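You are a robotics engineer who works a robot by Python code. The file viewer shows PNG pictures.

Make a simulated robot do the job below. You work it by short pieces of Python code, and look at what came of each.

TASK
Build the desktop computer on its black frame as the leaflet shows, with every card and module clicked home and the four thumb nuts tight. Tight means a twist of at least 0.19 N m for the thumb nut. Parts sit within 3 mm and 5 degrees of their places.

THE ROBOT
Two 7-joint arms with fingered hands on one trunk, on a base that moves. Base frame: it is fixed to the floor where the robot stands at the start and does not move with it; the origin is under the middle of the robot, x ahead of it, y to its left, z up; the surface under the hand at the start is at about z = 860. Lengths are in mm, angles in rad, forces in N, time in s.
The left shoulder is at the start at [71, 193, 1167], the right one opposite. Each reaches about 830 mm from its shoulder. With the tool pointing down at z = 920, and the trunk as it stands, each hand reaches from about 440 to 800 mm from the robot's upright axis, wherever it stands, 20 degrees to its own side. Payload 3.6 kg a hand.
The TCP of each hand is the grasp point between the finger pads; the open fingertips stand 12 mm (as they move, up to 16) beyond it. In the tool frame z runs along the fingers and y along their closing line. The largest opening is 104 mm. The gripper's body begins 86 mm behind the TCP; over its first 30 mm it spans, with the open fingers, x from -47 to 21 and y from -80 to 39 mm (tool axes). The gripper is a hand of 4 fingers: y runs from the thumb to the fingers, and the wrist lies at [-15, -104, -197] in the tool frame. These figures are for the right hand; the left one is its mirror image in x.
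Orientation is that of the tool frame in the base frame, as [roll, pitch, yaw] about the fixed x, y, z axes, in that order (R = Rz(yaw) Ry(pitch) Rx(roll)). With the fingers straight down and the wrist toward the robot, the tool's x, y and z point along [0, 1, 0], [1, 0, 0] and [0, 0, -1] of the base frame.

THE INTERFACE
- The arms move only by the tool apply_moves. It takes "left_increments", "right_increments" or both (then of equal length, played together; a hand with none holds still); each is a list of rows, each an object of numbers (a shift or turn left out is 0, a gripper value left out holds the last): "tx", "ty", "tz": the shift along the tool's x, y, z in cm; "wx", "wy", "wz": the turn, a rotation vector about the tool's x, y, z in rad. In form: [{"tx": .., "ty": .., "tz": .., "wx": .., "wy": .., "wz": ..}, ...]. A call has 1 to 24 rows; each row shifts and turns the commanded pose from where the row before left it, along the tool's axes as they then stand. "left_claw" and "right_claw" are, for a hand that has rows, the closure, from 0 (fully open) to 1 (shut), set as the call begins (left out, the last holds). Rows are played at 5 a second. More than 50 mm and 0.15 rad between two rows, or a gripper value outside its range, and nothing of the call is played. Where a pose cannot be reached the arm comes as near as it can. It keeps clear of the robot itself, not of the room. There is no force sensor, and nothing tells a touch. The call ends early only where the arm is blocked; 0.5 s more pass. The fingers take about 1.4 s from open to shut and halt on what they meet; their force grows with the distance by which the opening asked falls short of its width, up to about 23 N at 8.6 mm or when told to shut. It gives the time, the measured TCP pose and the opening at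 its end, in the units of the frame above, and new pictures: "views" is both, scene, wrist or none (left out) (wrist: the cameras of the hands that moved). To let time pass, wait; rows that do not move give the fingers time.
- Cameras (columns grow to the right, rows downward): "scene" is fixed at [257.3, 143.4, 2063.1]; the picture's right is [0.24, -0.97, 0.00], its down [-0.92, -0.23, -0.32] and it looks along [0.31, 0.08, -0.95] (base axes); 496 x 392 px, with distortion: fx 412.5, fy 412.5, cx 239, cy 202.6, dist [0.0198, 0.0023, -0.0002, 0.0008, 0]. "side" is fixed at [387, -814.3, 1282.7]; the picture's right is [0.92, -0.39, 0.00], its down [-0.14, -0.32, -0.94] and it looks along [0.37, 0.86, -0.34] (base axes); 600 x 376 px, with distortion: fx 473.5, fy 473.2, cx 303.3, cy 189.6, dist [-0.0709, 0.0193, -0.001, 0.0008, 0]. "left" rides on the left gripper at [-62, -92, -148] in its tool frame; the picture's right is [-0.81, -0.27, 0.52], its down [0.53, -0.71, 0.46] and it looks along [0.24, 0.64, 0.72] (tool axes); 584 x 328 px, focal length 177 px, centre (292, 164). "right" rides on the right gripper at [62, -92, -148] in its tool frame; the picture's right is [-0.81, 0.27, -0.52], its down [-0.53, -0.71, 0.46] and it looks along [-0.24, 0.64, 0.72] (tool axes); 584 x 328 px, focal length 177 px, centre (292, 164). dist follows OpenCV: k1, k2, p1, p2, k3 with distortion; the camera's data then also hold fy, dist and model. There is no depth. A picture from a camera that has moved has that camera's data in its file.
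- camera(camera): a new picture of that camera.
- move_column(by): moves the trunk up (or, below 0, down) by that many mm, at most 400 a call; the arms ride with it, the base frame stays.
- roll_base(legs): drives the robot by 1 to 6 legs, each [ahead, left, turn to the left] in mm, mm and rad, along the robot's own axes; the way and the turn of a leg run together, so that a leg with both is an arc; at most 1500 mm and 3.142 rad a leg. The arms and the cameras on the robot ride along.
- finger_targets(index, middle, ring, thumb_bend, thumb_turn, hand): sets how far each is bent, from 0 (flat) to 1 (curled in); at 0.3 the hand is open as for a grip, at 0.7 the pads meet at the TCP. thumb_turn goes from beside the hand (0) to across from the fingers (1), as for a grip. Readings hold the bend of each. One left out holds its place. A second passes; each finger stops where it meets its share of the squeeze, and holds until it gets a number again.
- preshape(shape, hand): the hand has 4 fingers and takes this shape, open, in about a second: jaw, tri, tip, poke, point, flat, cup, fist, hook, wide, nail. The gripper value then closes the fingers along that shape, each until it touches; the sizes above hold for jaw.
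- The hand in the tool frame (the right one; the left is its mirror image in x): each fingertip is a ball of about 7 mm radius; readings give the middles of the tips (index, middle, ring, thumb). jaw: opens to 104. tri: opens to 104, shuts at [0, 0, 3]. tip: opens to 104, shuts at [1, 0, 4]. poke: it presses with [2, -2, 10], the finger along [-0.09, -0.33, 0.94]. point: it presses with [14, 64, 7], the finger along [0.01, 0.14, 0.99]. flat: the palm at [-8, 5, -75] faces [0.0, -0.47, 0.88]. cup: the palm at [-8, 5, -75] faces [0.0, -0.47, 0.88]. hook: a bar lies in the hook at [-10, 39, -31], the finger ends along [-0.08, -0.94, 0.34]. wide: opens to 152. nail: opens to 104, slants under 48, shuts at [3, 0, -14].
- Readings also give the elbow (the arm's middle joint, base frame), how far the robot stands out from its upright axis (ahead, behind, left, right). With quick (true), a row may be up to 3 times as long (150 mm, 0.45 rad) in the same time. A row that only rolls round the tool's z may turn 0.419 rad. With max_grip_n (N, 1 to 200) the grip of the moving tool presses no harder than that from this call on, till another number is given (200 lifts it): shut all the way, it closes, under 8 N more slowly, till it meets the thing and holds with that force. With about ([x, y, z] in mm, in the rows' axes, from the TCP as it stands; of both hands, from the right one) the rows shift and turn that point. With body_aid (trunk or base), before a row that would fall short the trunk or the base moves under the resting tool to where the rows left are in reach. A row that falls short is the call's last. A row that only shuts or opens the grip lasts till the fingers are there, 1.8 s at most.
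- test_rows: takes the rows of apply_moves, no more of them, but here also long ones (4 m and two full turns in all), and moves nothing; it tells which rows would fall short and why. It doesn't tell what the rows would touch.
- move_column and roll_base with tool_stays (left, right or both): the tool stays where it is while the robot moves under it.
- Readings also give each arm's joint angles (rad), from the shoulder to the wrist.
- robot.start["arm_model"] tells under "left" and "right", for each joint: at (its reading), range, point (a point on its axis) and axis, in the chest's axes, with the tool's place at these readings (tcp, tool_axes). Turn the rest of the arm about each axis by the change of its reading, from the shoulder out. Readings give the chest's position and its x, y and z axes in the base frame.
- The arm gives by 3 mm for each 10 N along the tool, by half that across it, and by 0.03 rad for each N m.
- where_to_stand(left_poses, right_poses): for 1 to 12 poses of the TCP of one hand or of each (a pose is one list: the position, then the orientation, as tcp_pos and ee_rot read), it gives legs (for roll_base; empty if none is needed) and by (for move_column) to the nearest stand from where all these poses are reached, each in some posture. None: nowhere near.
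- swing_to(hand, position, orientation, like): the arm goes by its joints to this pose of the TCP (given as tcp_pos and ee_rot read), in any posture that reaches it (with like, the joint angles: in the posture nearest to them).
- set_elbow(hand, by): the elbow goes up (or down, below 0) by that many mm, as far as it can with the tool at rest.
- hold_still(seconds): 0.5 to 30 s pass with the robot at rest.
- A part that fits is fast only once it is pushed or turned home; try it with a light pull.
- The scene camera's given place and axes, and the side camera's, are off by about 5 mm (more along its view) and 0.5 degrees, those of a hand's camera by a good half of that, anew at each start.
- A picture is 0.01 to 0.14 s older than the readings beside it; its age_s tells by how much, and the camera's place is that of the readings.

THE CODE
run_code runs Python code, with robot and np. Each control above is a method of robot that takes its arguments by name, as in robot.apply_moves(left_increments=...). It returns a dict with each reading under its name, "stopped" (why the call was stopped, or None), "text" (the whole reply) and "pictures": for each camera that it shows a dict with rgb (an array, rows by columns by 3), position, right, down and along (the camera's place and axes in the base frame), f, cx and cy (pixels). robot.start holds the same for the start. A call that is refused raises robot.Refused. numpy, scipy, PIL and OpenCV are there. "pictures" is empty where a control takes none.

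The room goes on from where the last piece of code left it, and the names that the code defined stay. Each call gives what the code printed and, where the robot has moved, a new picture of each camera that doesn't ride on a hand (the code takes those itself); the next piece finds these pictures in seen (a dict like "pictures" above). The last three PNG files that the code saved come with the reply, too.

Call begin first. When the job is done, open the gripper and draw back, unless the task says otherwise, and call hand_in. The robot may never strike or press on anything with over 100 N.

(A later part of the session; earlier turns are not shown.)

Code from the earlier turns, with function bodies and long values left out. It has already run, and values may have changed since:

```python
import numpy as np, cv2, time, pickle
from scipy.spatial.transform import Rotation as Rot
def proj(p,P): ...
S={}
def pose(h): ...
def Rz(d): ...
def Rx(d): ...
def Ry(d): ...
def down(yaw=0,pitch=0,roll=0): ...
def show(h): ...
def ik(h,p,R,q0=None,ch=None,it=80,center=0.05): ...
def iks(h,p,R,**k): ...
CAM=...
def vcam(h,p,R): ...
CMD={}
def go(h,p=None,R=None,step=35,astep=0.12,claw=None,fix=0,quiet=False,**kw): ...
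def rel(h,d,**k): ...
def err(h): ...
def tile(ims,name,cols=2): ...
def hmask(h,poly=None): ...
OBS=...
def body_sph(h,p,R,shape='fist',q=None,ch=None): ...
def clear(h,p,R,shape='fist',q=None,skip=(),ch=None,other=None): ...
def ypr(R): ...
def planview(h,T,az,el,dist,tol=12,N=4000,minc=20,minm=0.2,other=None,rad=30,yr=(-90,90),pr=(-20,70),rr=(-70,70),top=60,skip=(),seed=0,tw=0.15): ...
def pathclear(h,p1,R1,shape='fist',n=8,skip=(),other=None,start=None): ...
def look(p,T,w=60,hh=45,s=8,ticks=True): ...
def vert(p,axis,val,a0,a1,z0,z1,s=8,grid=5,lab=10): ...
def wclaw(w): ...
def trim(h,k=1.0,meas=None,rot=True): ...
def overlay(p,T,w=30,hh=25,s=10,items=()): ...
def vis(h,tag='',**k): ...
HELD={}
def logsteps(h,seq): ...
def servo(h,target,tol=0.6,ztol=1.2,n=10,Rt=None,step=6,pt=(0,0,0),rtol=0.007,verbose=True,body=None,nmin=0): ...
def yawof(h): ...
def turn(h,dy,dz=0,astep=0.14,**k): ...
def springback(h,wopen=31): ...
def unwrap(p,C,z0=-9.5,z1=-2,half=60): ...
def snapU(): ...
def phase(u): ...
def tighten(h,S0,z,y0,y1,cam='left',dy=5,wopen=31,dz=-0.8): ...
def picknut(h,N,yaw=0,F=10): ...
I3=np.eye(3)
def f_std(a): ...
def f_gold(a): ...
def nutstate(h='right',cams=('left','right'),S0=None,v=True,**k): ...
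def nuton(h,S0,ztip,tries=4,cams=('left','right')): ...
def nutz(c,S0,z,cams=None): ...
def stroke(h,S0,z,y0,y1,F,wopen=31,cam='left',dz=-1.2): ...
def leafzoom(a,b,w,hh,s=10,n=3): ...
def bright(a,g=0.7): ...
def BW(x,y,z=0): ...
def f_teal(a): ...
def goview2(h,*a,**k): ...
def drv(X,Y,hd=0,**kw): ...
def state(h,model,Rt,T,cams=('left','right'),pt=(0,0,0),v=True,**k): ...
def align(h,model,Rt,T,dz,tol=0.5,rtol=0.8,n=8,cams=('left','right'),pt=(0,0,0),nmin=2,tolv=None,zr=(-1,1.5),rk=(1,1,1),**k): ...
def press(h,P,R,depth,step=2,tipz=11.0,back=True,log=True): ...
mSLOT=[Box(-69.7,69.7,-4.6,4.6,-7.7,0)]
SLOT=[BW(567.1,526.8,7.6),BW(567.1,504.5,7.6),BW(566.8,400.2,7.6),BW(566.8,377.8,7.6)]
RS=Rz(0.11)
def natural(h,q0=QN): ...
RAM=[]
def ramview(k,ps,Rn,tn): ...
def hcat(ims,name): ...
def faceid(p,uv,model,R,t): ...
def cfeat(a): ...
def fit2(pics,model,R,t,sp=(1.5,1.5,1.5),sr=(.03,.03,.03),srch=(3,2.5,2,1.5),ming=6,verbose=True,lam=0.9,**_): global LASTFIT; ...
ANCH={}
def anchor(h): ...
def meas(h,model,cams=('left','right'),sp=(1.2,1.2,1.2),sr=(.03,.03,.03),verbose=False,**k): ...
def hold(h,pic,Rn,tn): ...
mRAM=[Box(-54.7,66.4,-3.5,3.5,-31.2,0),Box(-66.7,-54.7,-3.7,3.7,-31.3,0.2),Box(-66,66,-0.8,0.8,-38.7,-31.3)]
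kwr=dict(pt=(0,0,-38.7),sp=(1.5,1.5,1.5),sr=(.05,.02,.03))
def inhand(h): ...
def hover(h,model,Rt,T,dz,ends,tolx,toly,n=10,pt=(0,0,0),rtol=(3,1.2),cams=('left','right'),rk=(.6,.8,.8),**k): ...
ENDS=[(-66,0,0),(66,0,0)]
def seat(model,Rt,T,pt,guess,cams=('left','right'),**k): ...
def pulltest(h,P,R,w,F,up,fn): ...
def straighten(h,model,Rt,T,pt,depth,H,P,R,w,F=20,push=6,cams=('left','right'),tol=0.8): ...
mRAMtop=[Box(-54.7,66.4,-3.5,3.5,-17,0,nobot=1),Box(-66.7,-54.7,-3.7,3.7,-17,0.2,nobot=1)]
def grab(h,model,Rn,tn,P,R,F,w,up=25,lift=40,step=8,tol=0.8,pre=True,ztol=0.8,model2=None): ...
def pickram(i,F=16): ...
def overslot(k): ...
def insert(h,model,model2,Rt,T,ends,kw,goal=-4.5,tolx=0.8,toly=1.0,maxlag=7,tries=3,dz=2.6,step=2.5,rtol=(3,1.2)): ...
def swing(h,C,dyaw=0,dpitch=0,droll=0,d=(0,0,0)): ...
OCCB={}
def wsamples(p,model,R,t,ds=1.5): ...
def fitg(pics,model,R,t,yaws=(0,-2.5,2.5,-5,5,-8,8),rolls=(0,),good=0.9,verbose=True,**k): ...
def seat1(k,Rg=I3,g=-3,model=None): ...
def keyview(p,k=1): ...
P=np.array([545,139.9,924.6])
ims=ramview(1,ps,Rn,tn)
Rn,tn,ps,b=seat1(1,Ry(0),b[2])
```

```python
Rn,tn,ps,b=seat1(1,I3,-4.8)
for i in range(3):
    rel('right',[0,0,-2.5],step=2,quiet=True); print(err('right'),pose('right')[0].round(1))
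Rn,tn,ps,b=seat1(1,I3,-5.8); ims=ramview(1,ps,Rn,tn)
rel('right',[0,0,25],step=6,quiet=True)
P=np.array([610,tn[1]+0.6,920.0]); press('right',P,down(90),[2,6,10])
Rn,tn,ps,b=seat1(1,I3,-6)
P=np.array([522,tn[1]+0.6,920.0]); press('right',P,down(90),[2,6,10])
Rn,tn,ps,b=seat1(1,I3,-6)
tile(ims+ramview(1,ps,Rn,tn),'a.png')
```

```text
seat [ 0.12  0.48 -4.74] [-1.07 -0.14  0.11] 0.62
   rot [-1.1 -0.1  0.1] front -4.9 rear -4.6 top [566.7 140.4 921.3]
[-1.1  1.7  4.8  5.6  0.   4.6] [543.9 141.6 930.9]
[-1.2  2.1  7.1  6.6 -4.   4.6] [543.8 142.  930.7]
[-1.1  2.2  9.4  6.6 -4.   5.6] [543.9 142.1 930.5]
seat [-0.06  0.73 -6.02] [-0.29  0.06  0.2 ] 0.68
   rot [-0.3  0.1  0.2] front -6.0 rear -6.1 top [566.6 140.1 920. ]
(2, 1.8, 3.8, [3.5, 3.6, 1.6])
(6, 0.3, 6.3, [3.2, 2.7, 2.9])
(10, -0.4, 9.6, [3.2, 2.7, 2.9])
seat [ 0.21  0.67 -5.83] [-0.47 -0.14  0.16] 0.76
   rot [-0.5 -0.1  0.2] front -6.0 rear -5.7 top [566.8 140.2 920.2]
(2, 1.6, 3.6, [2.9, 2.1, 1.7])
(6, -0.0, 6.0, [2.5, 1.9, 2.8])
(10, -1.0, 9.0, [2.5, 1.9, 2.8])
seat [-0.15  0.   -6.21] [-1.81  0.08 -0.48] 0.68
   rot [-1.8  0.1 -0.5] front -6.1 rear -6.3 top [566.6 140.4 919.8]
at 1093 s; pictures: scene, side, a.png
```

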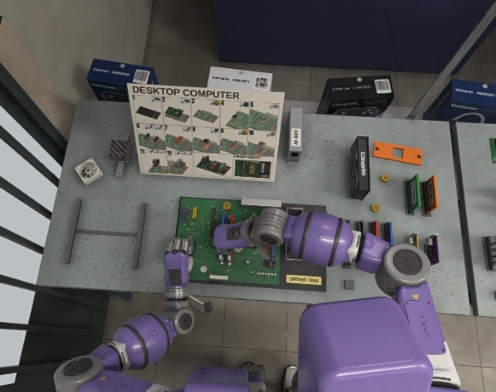

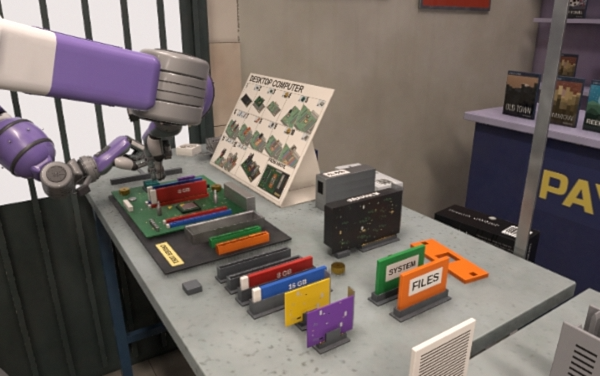

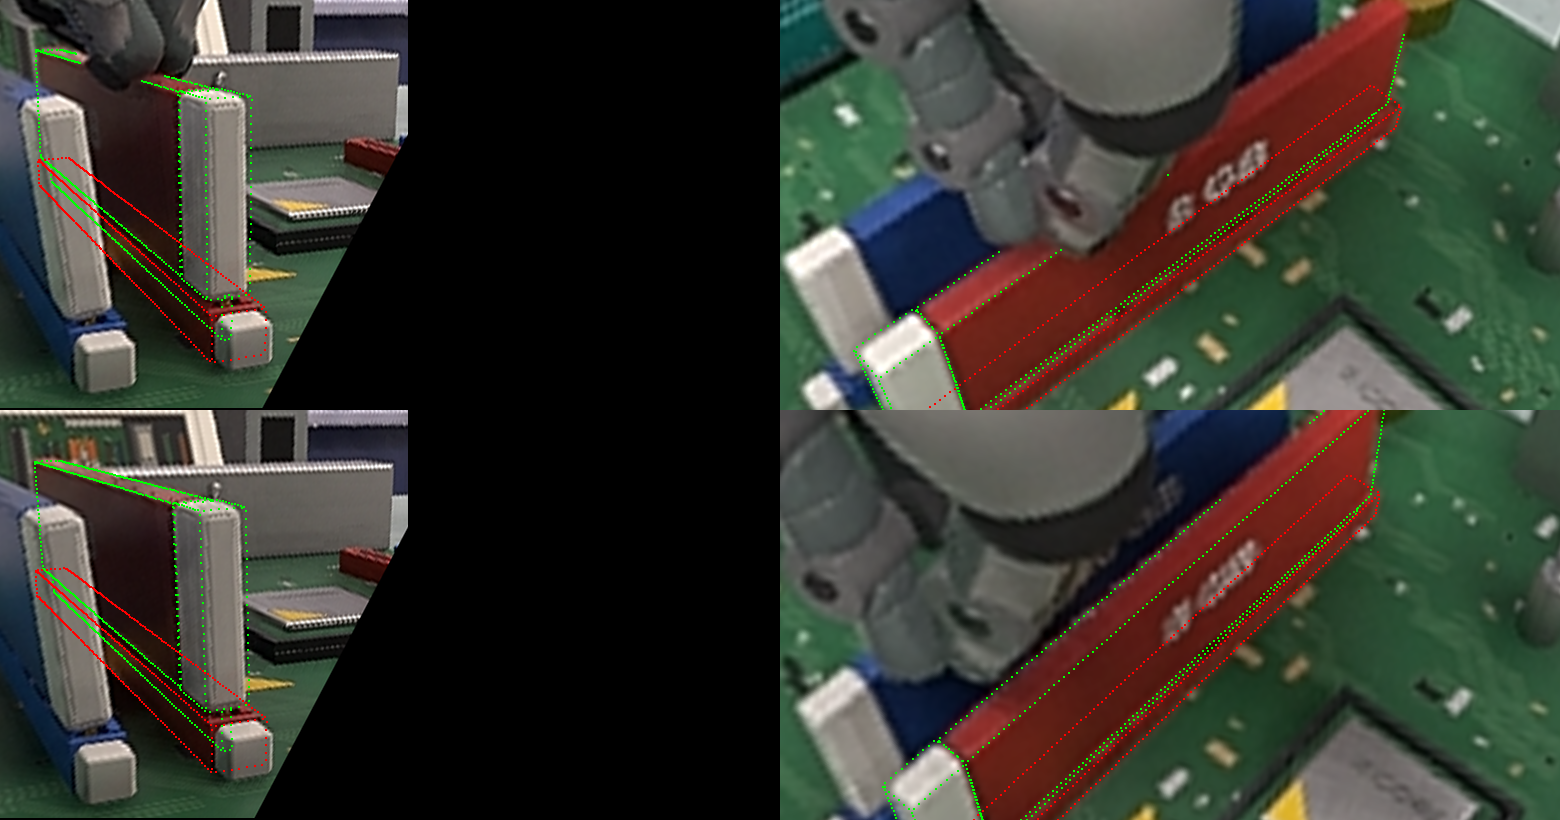

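```python
def unlean(k,g,X=None,n=4,tol=1.0,model=None,d0=3.0):
    Rn,tn,ps,b=seat1(k,Rx(g),-6,model)
    P=np.array([X or SLOT[k][0],tn[1]+0.3,920.0]); go('right',np.r_[CMD['right'][0][:2],max(CMD['right'][0][2],945)],quiet=True); go('right',P+[0,0,25],down(90),quiet=True)
    press('right',P,down(90),[0,d0],back=False,log=False); print(err('right'))
    for i in range(n):
        rx=Rot.from_matrix(Rn@RS.T).as_rotvec()[0]
        if i and abs(rx)<np.radians(tol): break
        if i or abs(rx)>np.radians(2): rel('right',[0,np.clip(rx*36,-3,3),0],step=2,quiet=True); rx=rx-np.clip(rx*36,-3,3)/36*.7
        Rn,tn,ps,b=seat1(k,Rx(np.degrees(rx)),-6,model)
    return Rn,tn,ps,b
Rn,tn,ps,b=unlean(0,-7)
hcat(ramview(0,ps,Rn,tn),'a.png'); print(err('right'))
```

```text
seat [ 0.14 -0.57 -5.94] [-0.03  0.02 -0.15] 0.71
   rot [-7.   0.  -0.1] front -5.9 rear -6.0 top [566.7 165.7 919.8]
[-0.   0.   3.9  2.6  0.   5.6]
seat [ 1.04  0.48 -4.38] [ 1.88 -1.71  0.86] 0.51
   rot [-1.8 -1.7  0.8] front -6.4 rear -2.4 top [566.4 163.2 921.6]
seat [ 1.32  0.46 -3.94] [ 0.3  -2.2   0.59] 0.53
   rot [-0.2 -2.2  0.6] front -6.5 rear -1.4 top [566.4 162.1 922. ]
[-1.7  1.   2.7  4.6  0.   4.6]
at 1098 s; pictures: scene, side, a.png
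```

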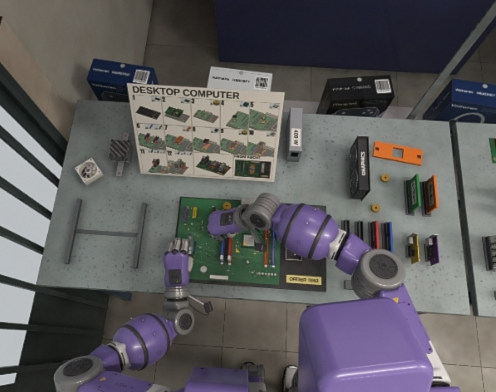

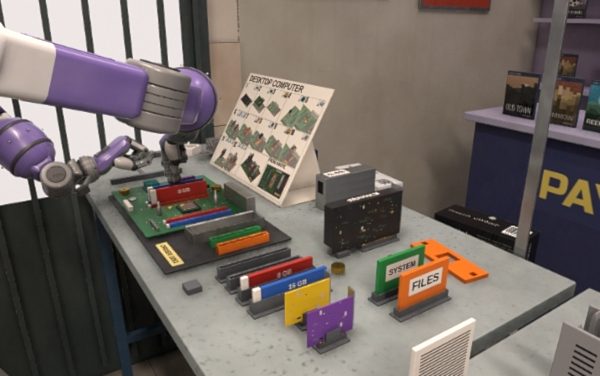

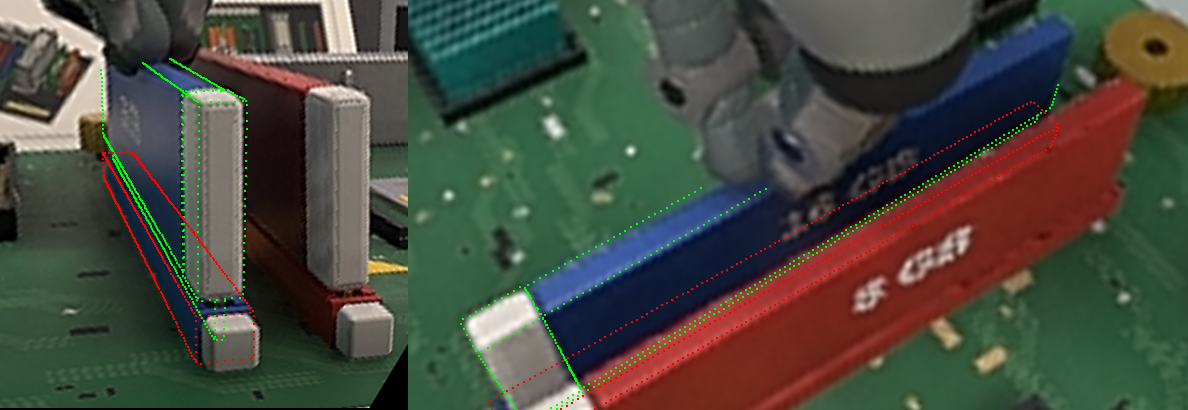

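```python
rel('right',[0,0,20],step=6,quiet=True)
def occram(*ks):
    for k in list(OCCB):
        if k.startswith('ram'): OCCB.pop(k)
    for k in ks: OCCB['ram%d'%k]=(498,635,SLOT[k][1]-5,SLOT[k][1]+5,887,921)
occram(1)
Rn,tn,ps,b=seat1(0,I3,-6)
for X in (610,522):
    press('right',np.array([X,161.2,920.0]),down(90),[2,5,8]); Rn,tn,ps,b=seat1(0,I3,-6)
occram(0); R1,t1,ps,b=seat1(1,I3,-6)
hcat([overlay(ps['left'],SLOT[1]+[-55,10,14],34,34,8,[(mRAM,Rn,tn),(mRAM,R1,t1)]),overlay(ps['right'],SLOT[1]+[0,10,18],82,55,5,[(mRAM,Rn,tn),(mRAM,R1,t1)])],'a.png')
```

```text
seat [ 0.05 -0.14 -5.91] [-0.24 -0.07 -0.03] 0.79
   rot [-0.2 -0.1 -0. ] front -6.0 rear -5.8 top [566.5 161.5 920.1]
(2, 0.5, 2.5, [3.6, 3.4, 2.6])
(5, 1.1, 6.1, [3.5, 1.7, 2.0])
(8, -1.2, 6.8, [3.5, 1.9, 2.3])
seat [ 0.56 -0.2  -5.86] [ 0.11 -0.21 -0.04] 0.77
   rot [ 0.1 -0.2 -0. ] front -6.1 rear -5.6 top [567.  161.2 920.1]
(2, -0.0, 2.0, [3.3, 1.9, 1.9])
(5, -0.6, 4.4, [4.3, 1.8, 1.9])
(8, -0.0, 8.0, [4.3, 2.0, 3.6])
seat [ 0.04 -0.1  -5.99] [ 0.71 -0.08 -0.05] 0.75
   rot [ 0.7 -0.1 -0. ] front -6.1 rear -5.9 top [566.5 160.9 920. ]
seat [-0.13  0.17 -6.03] [-1.98 -0.13 -0.23] 0.68
   rot [-2.  -0.1 -0.2] front -6.2 rear -5.9 top [566.5 140.7 919.9]
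at 1110 s; pictures: scene, side, a.png
```

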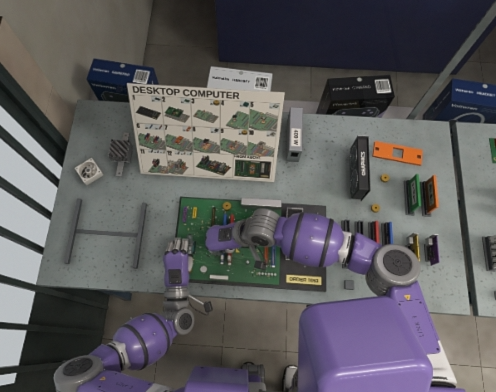

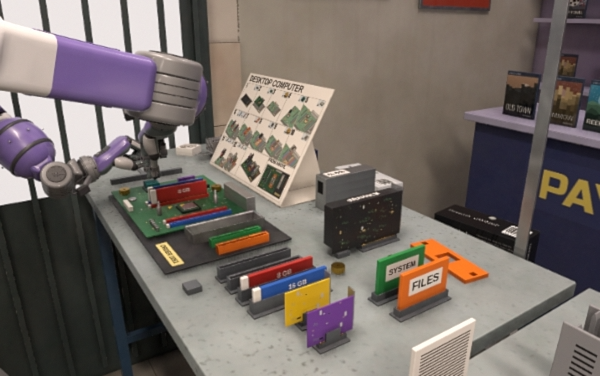

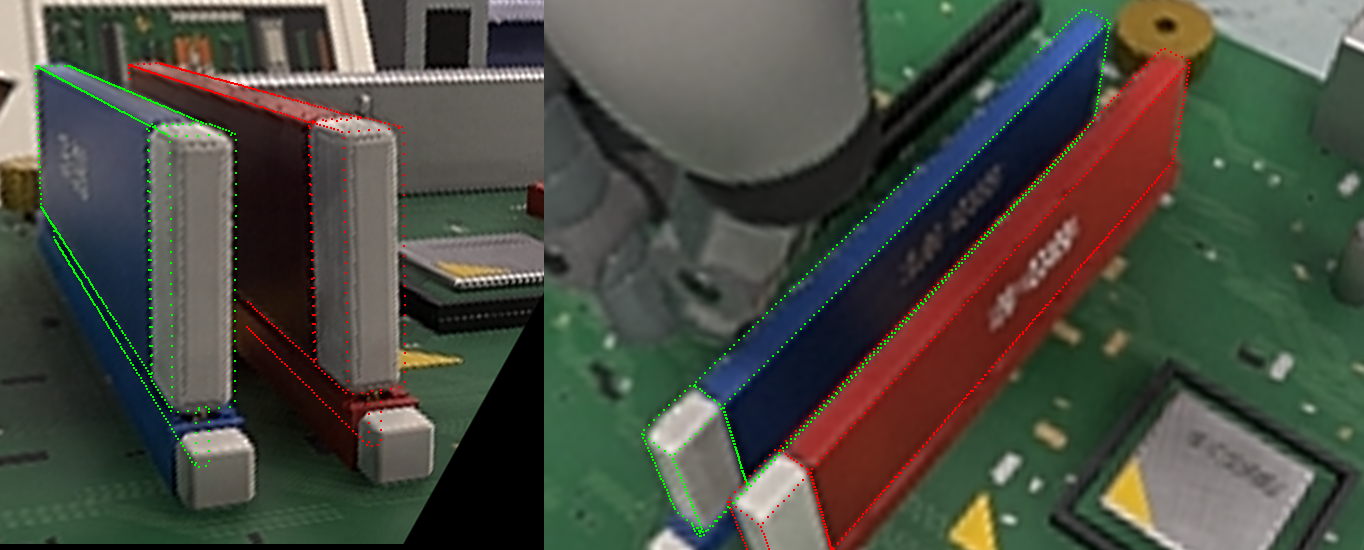

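```python
print(OBS)
OBS['ramL']=(498,635,134,167,880,921)
go('right',np.r_[CMD['right'][0][:2],1000],quiet=True); go('right',[579.5,-321.9,1000],down(90),quiet=True); show('right')
Pi=SLOT[2]+[0,0,40]; q=ik('right',Pi,down(90)); print(iks('right',Pi,down(90)))
oth=body_sph('right',Pi,down(90),'shut',q['q'])
for az in (165,180,195):
    v=planview('left',SLOT[2]+[-55,-11,12],az,16,(115,160),tol=6,N=5000,minc=18,minm=0.35,other=oth,rad=32,pr=(-20,85),rr=(-80,80))
    if v: print((v[0]+v[1]@CAM['left']['c']).round(0), pathclear('left',*v))
```

```text
{'table': (398, 1020, -2000, 690, 800, 860), 'wall': (-1000, 2000, 745, 900, 0, 3000), 'frame': (435, 698, -145, 308, 860, 885), 'fan': (715, 810, 555, 650, 860, 885), 'cooler': (750, 900, 475, 550, 860, 925), 'psu': (838, 992, -57, -15, 860, 941), 'gpu': (716, 884, -248, -212, 860, 972), 'ram': (505, 660, -340, -185, 860, 900), 'cards': (535, 630, -465, -375, 860, 935), 'drives': (685, 800, -470, -380, 860, 935), 'pole': (1020, 1100, -480, -400, 0, 2000), 'next': (420, 1020, -2000, -590, 860, 1000), 'board': (443, 690, -6, 301, 860, 889), 'io': (665, 689, -4, 117, 860, 912), 'post1': (495, 508, 80, 95, 860, 912), 'post2': (625, 638, 80, 95, 860, 912), 'foam': (450, 685, 375, 655, 860, 877), 'hs': (518, 554, 243, 279, 860, 900), 'nut1': (653, 679, 147, 172, 860, 896), 'nut2': (455, 481, 245, 270, 860, 896), 'ramA': (498, 634, 156, 167, 860, 921)}
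right pos [ 577.  -320.8  999.2] ypr [90.2  0.2  0.1] w 0.2 q [1.524, 1.054, -1.37, 1.449, 2.054, -1.269, -1.318] elb [ 315. -508. 1227.] t 1114.1
ep 0.0 er 0.000 marg 0.70 q [ 1.51  0.3  -1.59  1.4   1.63 -0.85 -0.6 ] elb [ 436. -313. 1178.] wr [ 582.  -69. 1125.]
view left res 2.16 [546. 131. 997.] [-33.6  48.7  58.5] q [ 0.52  0.81 -1.19  2.14 -1.25 -1.41  1.11] clear (19.8, 'other')
[392.  43. 944.] ((30.9, 'ramA'), np.float64(0.37), np.float64(0.0))
view left res 2.23 [536. 130. 972.] [17.8 70.1  3. ] q [ 0.42  0.69 -1.16  1.94 -1.46 -1.56  1.76] clear (28.4, 'other')
[398.  13. 934.] ((17.5, 'ramA'), np.float64(0.45), np.float64(0.0))
view left res 2.31 [515. 122. 992.] [-12.3  72.   45.7] q [ 0.3   0.53 -1.03  1.91 -1.69 -1.56  1.45] clear (25.6, 'frame')
[401.  -5. 922.] ((24.7, 'ramA'), np.float64(0.45), np.float64(0.0))
at 1114 s; pictures: scene, side
```

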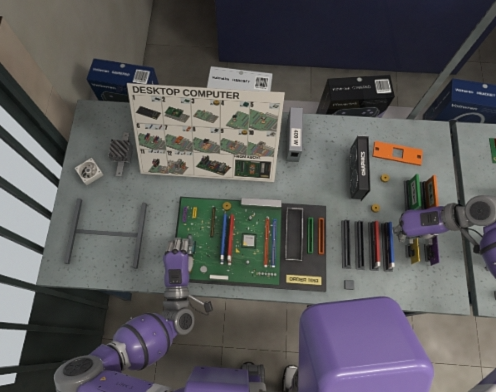

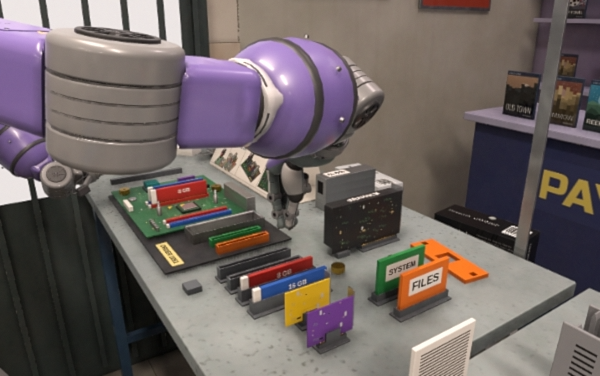

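```python
Pv=np.array([530,165,980.]);Rv=down(17.8,70.1,3)
print(iks('left',Pv,Rv),pathclear('left',Pv,Rv),clear('left',Pv,Rv,other=oth))
go('left',[545,255,985],quiet=True); go('left',Pv,Rv,quiet=True); show('left')
occram(0,1)
pl=vis('left'); print(pl['n'],pl['position'].round(1))
def pickram(i,F=12):
    t_=np.array([579.5,RAM[i][1][1],903.8]); go('right',np.r_[CMD['right'][0][:2],985],quiet=True); go('right',[t_[0],t_[1],985],down(90),claw=wclaw(22),quiet=True); trim('right',.8)
    return grab('right',mRAMtop,I3,t_,t_+[0,1.0,0.3],down(90),F,22,up=22,lift=55,step=6,tol=1.2,model2=mRAM)
Rn,tn,p=pickram(3); print(inhand('right'))
hcat([overlay(p,tn+[0,0,-15],80,50,5,[(mRAM,Rn,tn)]),overlay(pl,SLOT[3]+[-55,10,14],34,34,7,[(mSLOT,RS,SLOT[3]),(mSLOT,RS,SLOT[2])])],'a.png')
```

```text
ep 0.0 er 0.000 marg 0.45 q [ 0.4   0.8  -1.14  2.01 -1.43 -1.56  1.81] elb [ 188.  342. 1045.] wr [318. 102. 949.] ((26.2, 'ramA'), np.float64(0.45), np.float64(0.0)) (33.6, 'ramL')
left pos [526.6 166.3 978.8] ypr [16.7 70.   4.4] w 0.1 q [0.408, 0.81, -1.155, 2.007, -1.429, -1.571, 1.812] elb [ 188.  343. 1046.] t 1118.1
83 [389.   47.3 939.9]
servo 4 [ 1.1 -0.6  1.6] [ 0.3 -1.2 -0.4] [-0.1 -1.1 -0.1] rot [1. 2. 7.]
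w 2.1 [ 9.   8.3  4.2 -9.   8.9  2.   0.9 -9.4  2.6]
fit [ 579.87 -320.42  903.8 ] rot [ 0.  -0.1 -0. ] n [145] inl 0.79
fit [ 580.7  -318.64  956.54] rot [ 0.5 -0.4 -0.1] score 0.69 inl 0.72 start 0
in tool [-0.4  0.9  0.6] w 2.1
[-0.4  0.9  0.6 -0.2 -0.4  0.4]
at 1129 s; pictures: scene, side, a.png
```

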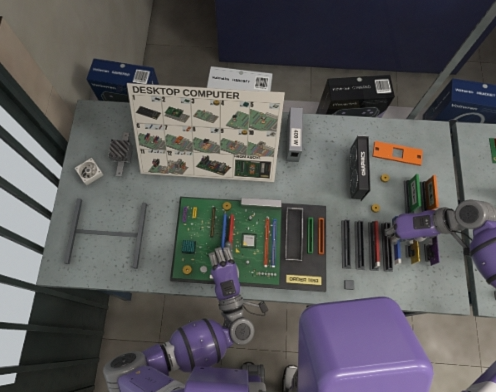

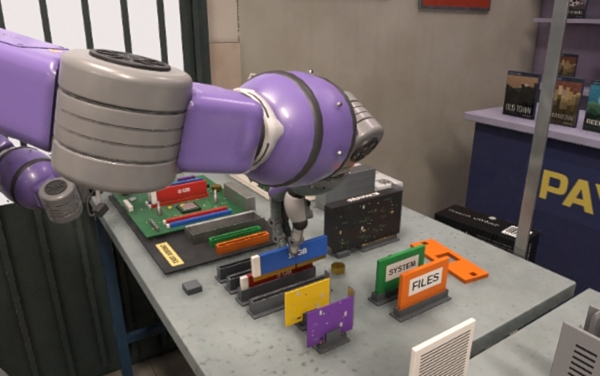

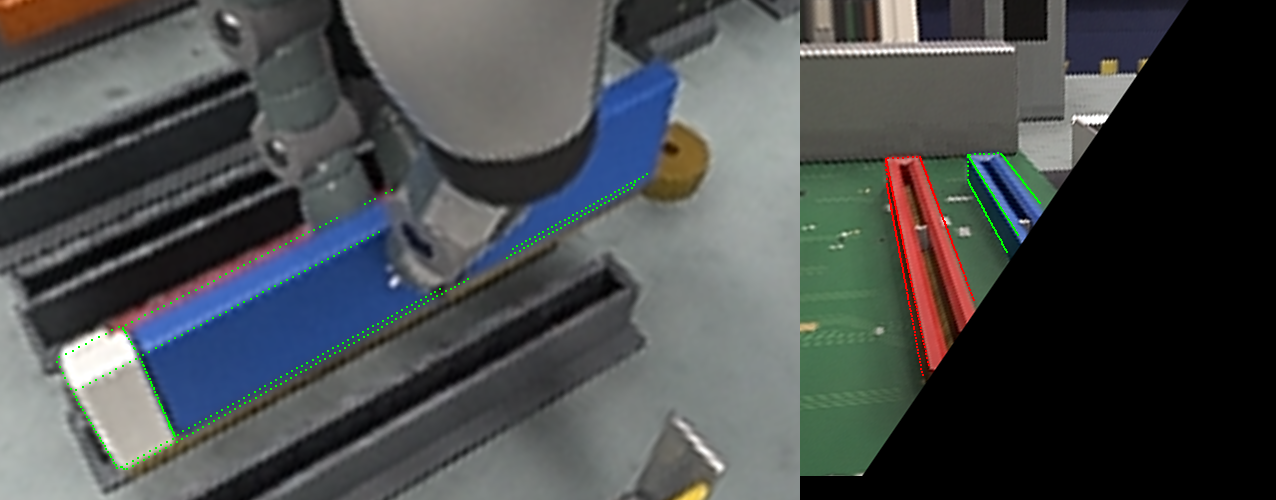

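```python
def aim(h,C,pts,other=None,minc=18,minm=0.35,N=3000,dC=(10,8,6),dr=(35,25,35),seed=0,skip=(),top=40):
    "camera near C, all pts in view; orientation near the present one"
    rg=np.random.default_rng(seed); m=cv2.erode(hmask(h),np.ones((11,11),np.uint8)); y0=ypr(CMD[h][1]); pts=np.array(pts,float); cand=[]
    for k in range(N):
        d=rg.uniform(-1,1,3); R=down(*(y0+d*dr)); e=rg.uniform(-1,1,3); c=np.array(C)+e*dC; p=c-R@CAM[h]['c']; v=vcam(h,p,R); q=proj(v,pts)
        if ((pts-c)@v['along']).min()<20 or q[:,0].min()<10 or q[:,0].max()>574 or q[:,1].min()<10 or q[:,1].max()>318 or not m[q[:,1].astype(int),q[:,0].astype(int)].all(): continue
        cl=clear(h,p,R,other=other,skip=skip)[0]
        if cl<minc: continue
        cand.append((np.linalg.norm(Rot.from_matrix(R@CMD[h][1].T).as_rotvec())+.15*np.linalg.norm(e)-min(cl,40)/150,p,R))
    cand.sort(key=lambda x:x[0])
    for _,p,R in cand[:top]:
        r=ik(h,p,R)
        if r['ep']<1 and r['marg']>minm and r['q'][5]>-1.68:
            c=clear(h,p,R,q=r['q'],other=other,skip=skip)
            if c[0]>=minc: print('aim',p.round(0),ypr(R),'cam',(p+R@CAM[h]['c']).round(0),'q',r['q'].round(2),c,pathclear(h,p,R,skip=skip)); return p,R
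    print('no aim',len(cand))
v=aim('left',[385,42,938],[SLOT[3]+[-76,-8,-8],SLOT[2]+[-76,8,-8],SLOT[3]+[-67,-5,50],SLOT[2]+[-67,5,50],SLOT[2]+[66,5,45]],other=oth,minc=22)
```

```text
aim [518. 153. 946.] [-1.6 50.1 27.1] cam [376.  34. 942.] q [ 0.41  0.79 -1.14  2.13 -1.14 -1.53  1.4 ] (24.2, 'ramL') ((24.2, 'ramL'), np.float64(0.38), np.float64(0.0))
at 1129 s; pictures: none, as the robot has not moved
```

```python
go('left',v[0]+[2,4,3],v[1],quiet=True); show('left')
Rn,tn,ps=overslot(3)
hcat([overlay(ps['left'],SLOT[3]+[-55,0,24],40,40,6,[(mRAM,Rn,tn),(mSLOT,RS,SLOT[3])]),overlay(ps['right'],SLOT[3]+[0,0,28],80,48,5,[(mRAM,Rn,tn),(mSLOT,RS,SLOT[3])])],'a.png')
```

```text
left pos [519.7 158.6 945.7] ypr [-2.  50.1 27.6] w 0.1 q [0.422, 0.813, -1.148, 2.138, -1.129, -1.531, 1.403] elb [ 192.  344. 1047.] t 1129.8
fit [569.41  11.55 943.98] rot [ 1.4 -0.3 -1.2] score 0.68 inl 0.75 start 0
[ 0.2 -0.7  0.5 -1.2 -0.4  1.6]
at 1134 s; pictures: scene, side, a.png
```

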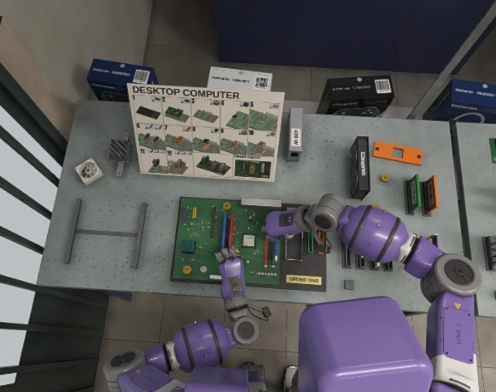

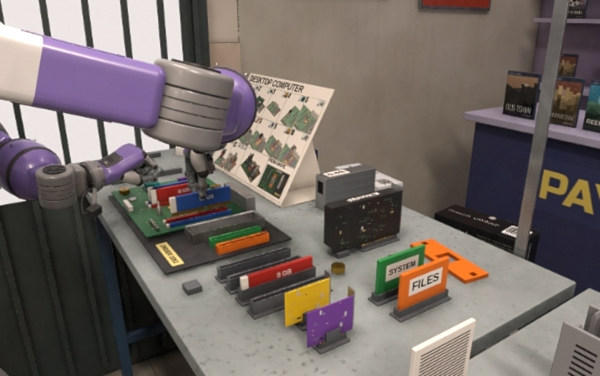

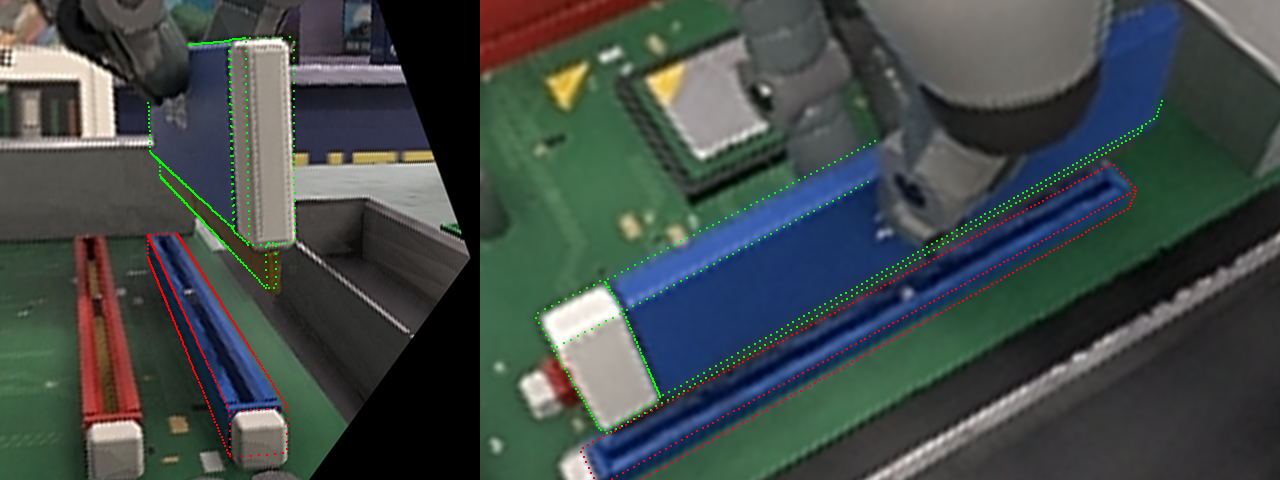

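```python
T=SLOT[3]+[0.35,-0.1,0]
ok,Rn,tn,ps=insert('right',mRAM,mRAM[:2],RS,T,ENDS,kwr,goal=-4.0,maxlag=5)
print(ok); hcat(ramview(3,ps,Rn,tn),'a.png')
```

```text
hover True 3 [ 1.5 -0.   0.2 -0.3 -0.2  0.1] [-0.   0.2 -0.4 -1.8 -1.   0.3] 0.67
d [-0.1  0.7  0.4] rot [ 0.5 -1.   0.5] in tool [-0.2  0.  -1.4] err [ 1.8 -1.2  0.2] w 2.5
off the groove
hover True 11 [-0.3 -0.5 -1.6 -0.5 -0.7 -1.6] [ 0.3 -0.   1.9  1.3 -1.1  0.4] 0.73
d [-0.2  1.5  0.1] rot [-0.1 -0.9  0.6] in tool [-0.9 -0.1 -0.6] err [-0.5 -0.3 -0. ] w 2.1
off the groove
hover True 3 [-0.2  1.2 -0.2  0.5 -0.2  0.8] [ 0.3  0.3  1.1 -0.8  0.4  0.1] 0.64
d [-0.6 -2.1 -1. ] rot [-0.2  0.9 -3.2] in tool [-0.6 -0.7 -0.5] err [ 1.4 -4.  -0.7] w 2.0
off the groove
False
at 1151 s; pictures: scene, side, a.png
```

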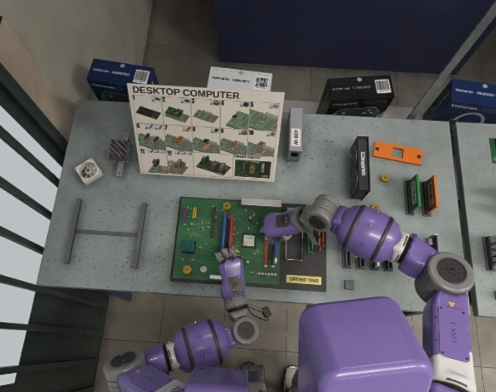

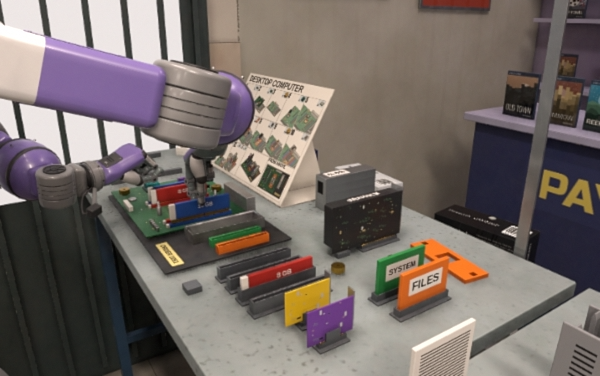

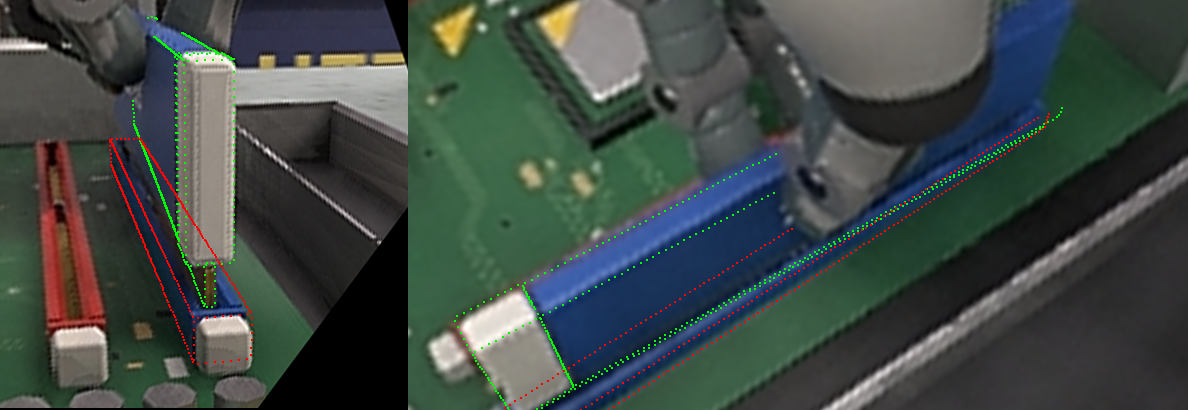

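```python
HELD['right']=ANCH['right']
Rn,tn,ps,b,rv=state('right',mRAM,RS,T,**kwr); print(LASTSC,LASTFIT)
def ramview(k,ps,Rn,tn,s=9): return [overlay(ps['left'],SLOT[k]+[-55,0,18],26,34,s,[(mRAM,Rn,tn),(mSLOT,RS,SLOT[k])]),overlay(ps['right'],SLOT[k]+[0,0,18],78,51,6,[(mRAM,Rn,tn),(mSLOT,RS,SLOT[k])])]
hcat(ramview(3,ps,Rn,tn)+[look(ps['left'],SLOT[3]+[-55,0,18],26,34,9)],'a.png')
```

```text
d [-2.7 -5.1 -0.4] rot [-2.   3.5 -0.5] in tool [ 0.4 -1.1  3.5] err [ 2.1 -5.2 -2.1] w 0.0
0.5501165501165501 0.626193724420191
at 1151 s; pictures: a.png
```

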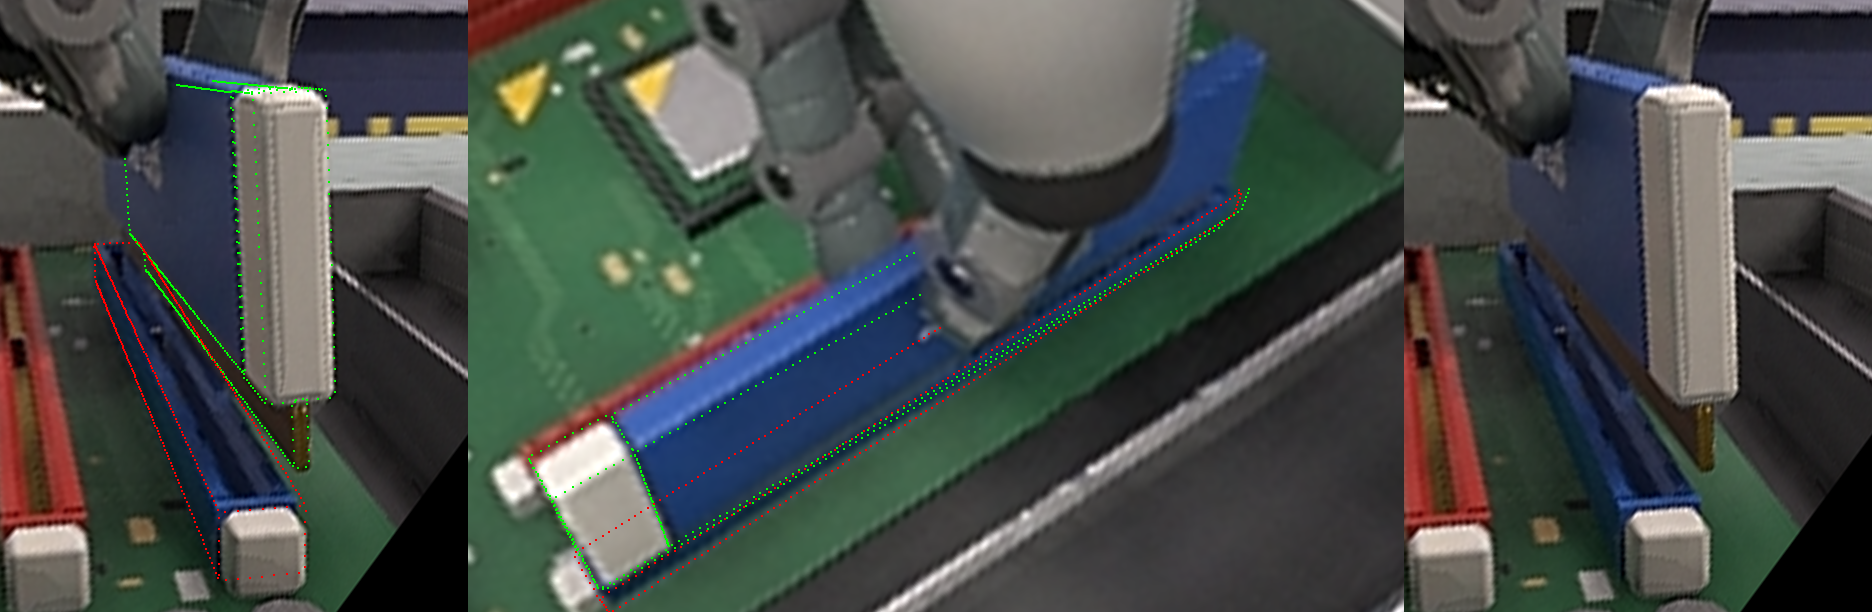

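```python
print(S['right_fingertips'],err('right'),CMD['right'][0],ps['right']['tool'][0]); show('right')
def fitx(pics,model,R,t,yaws=(0,-2,2,-4,4),pit=(0,),dz=(0,),dy=(0,),**k):
    L=[]
    for y in yaws:
        for pp in pit:
            for z in dz:
                for yy in dy:
                    R2,t2=fit2(pics,model,Rz(y)@Ry(pp)@R,np.array(t)+[0,yy,z],verbose=False,**k); L.append((LASTSC,LASTFIT,R2,t2))
    L.sort(key=lambda a:-a[0])
    for a in L[:3]: print(round(a[0],2),round(a[1],2),a[3].round(1),Rot.from_matrix(a[2]).as_rotvec(degrees=True).round(1))
    return L[0][2],L[0][3]
P,R=ps['right']['tool']; Ra,ta=ANCH['right']
Rn,tn=fitx(list(ps.values()),mRAM,R@Ra,P+R@ta,dy=(0,2),sp=(1.5,1.5,1),sr=(.05,.015,.03))
hcat(ramview(3,ps,Rn,tn),'a.png')
```

```text
[[9.9, 6.1, 4.7], [-9.2, 9.0, 3.8], [-25.1, -4.2, -66.2], [0.0, -8.5, 1.7]] [ 1.9 -4.1 -2.2 -2.6 -6.2  1. ] [565.2748088   15.23898825 931.0281661 ] [567.37981427  10.08494987 928.91252689]
right pos [567.1  11.1 928.8] ypr [87.8 -3.6  2.2] w 0.0 q [1.529, 0.33, -1.587, 1.421, 1.621, -0.908, -0.538] elb [ 433. -321. 1182.] t 1150.9
0.69 0.72 [566.2  11.  928.5] [-1.2  0.7  2.1]
0.56 0.6 [566.8   8.9 925.8] [-2.1  3.2 -0.4]
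0.55 0.59 [566.8   8.8 925.8] [-2.   3.2 -0.4]
at 1151 s; pictures: a.png
```

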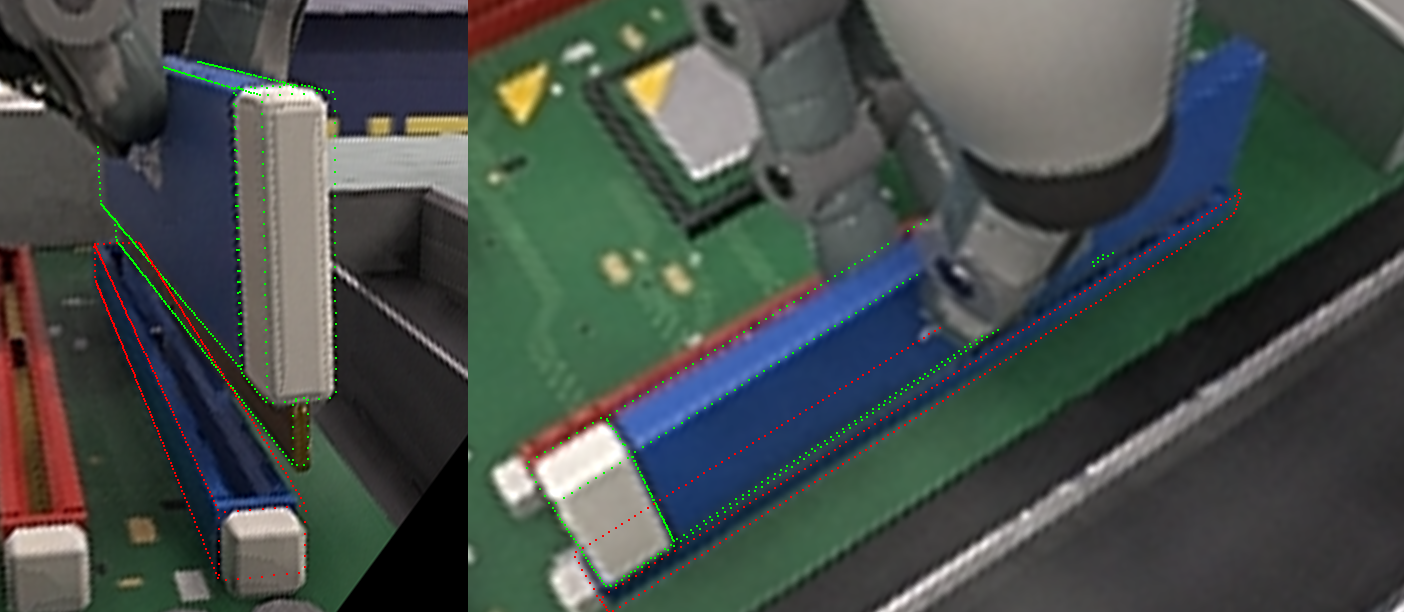

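```python
hold('right',ps['right'],Rn,tn)
kwr=dict(pt=(0,0,-38.7),sp=(1.5,1.5,1.2),sr=(.05,.015,.03),good=0.66,yaws=(0,2,-2,4,-4))
ok,Rn,tn,ps,b,rv=hover('right',mRAM,RS,T,2.6,ENDS,0.8,1.0,**kwr)
ims=ramview(3,ps,Rn,tn,7)
if ok:
    rel('right',[0,0,-(b[2]+2.6)],step=3,quiet=True)
    Rn,tn,ps,b,rv=state('right',mRAM[:2],RS,T,**kwr); print(LASTSC)
tile([ims[0],ims[1]]+ramview(3,ps,Rn,tn,7),'a.png')
```

```text
hover False 11 [-0.   2.  -0.3  0.6  0.3 -1.1] [ 1.6 -1.2 -1.2 -0.5 -0.2 -0.3] 0.59
at 1158 s; pictures: scene, side, a.png
```

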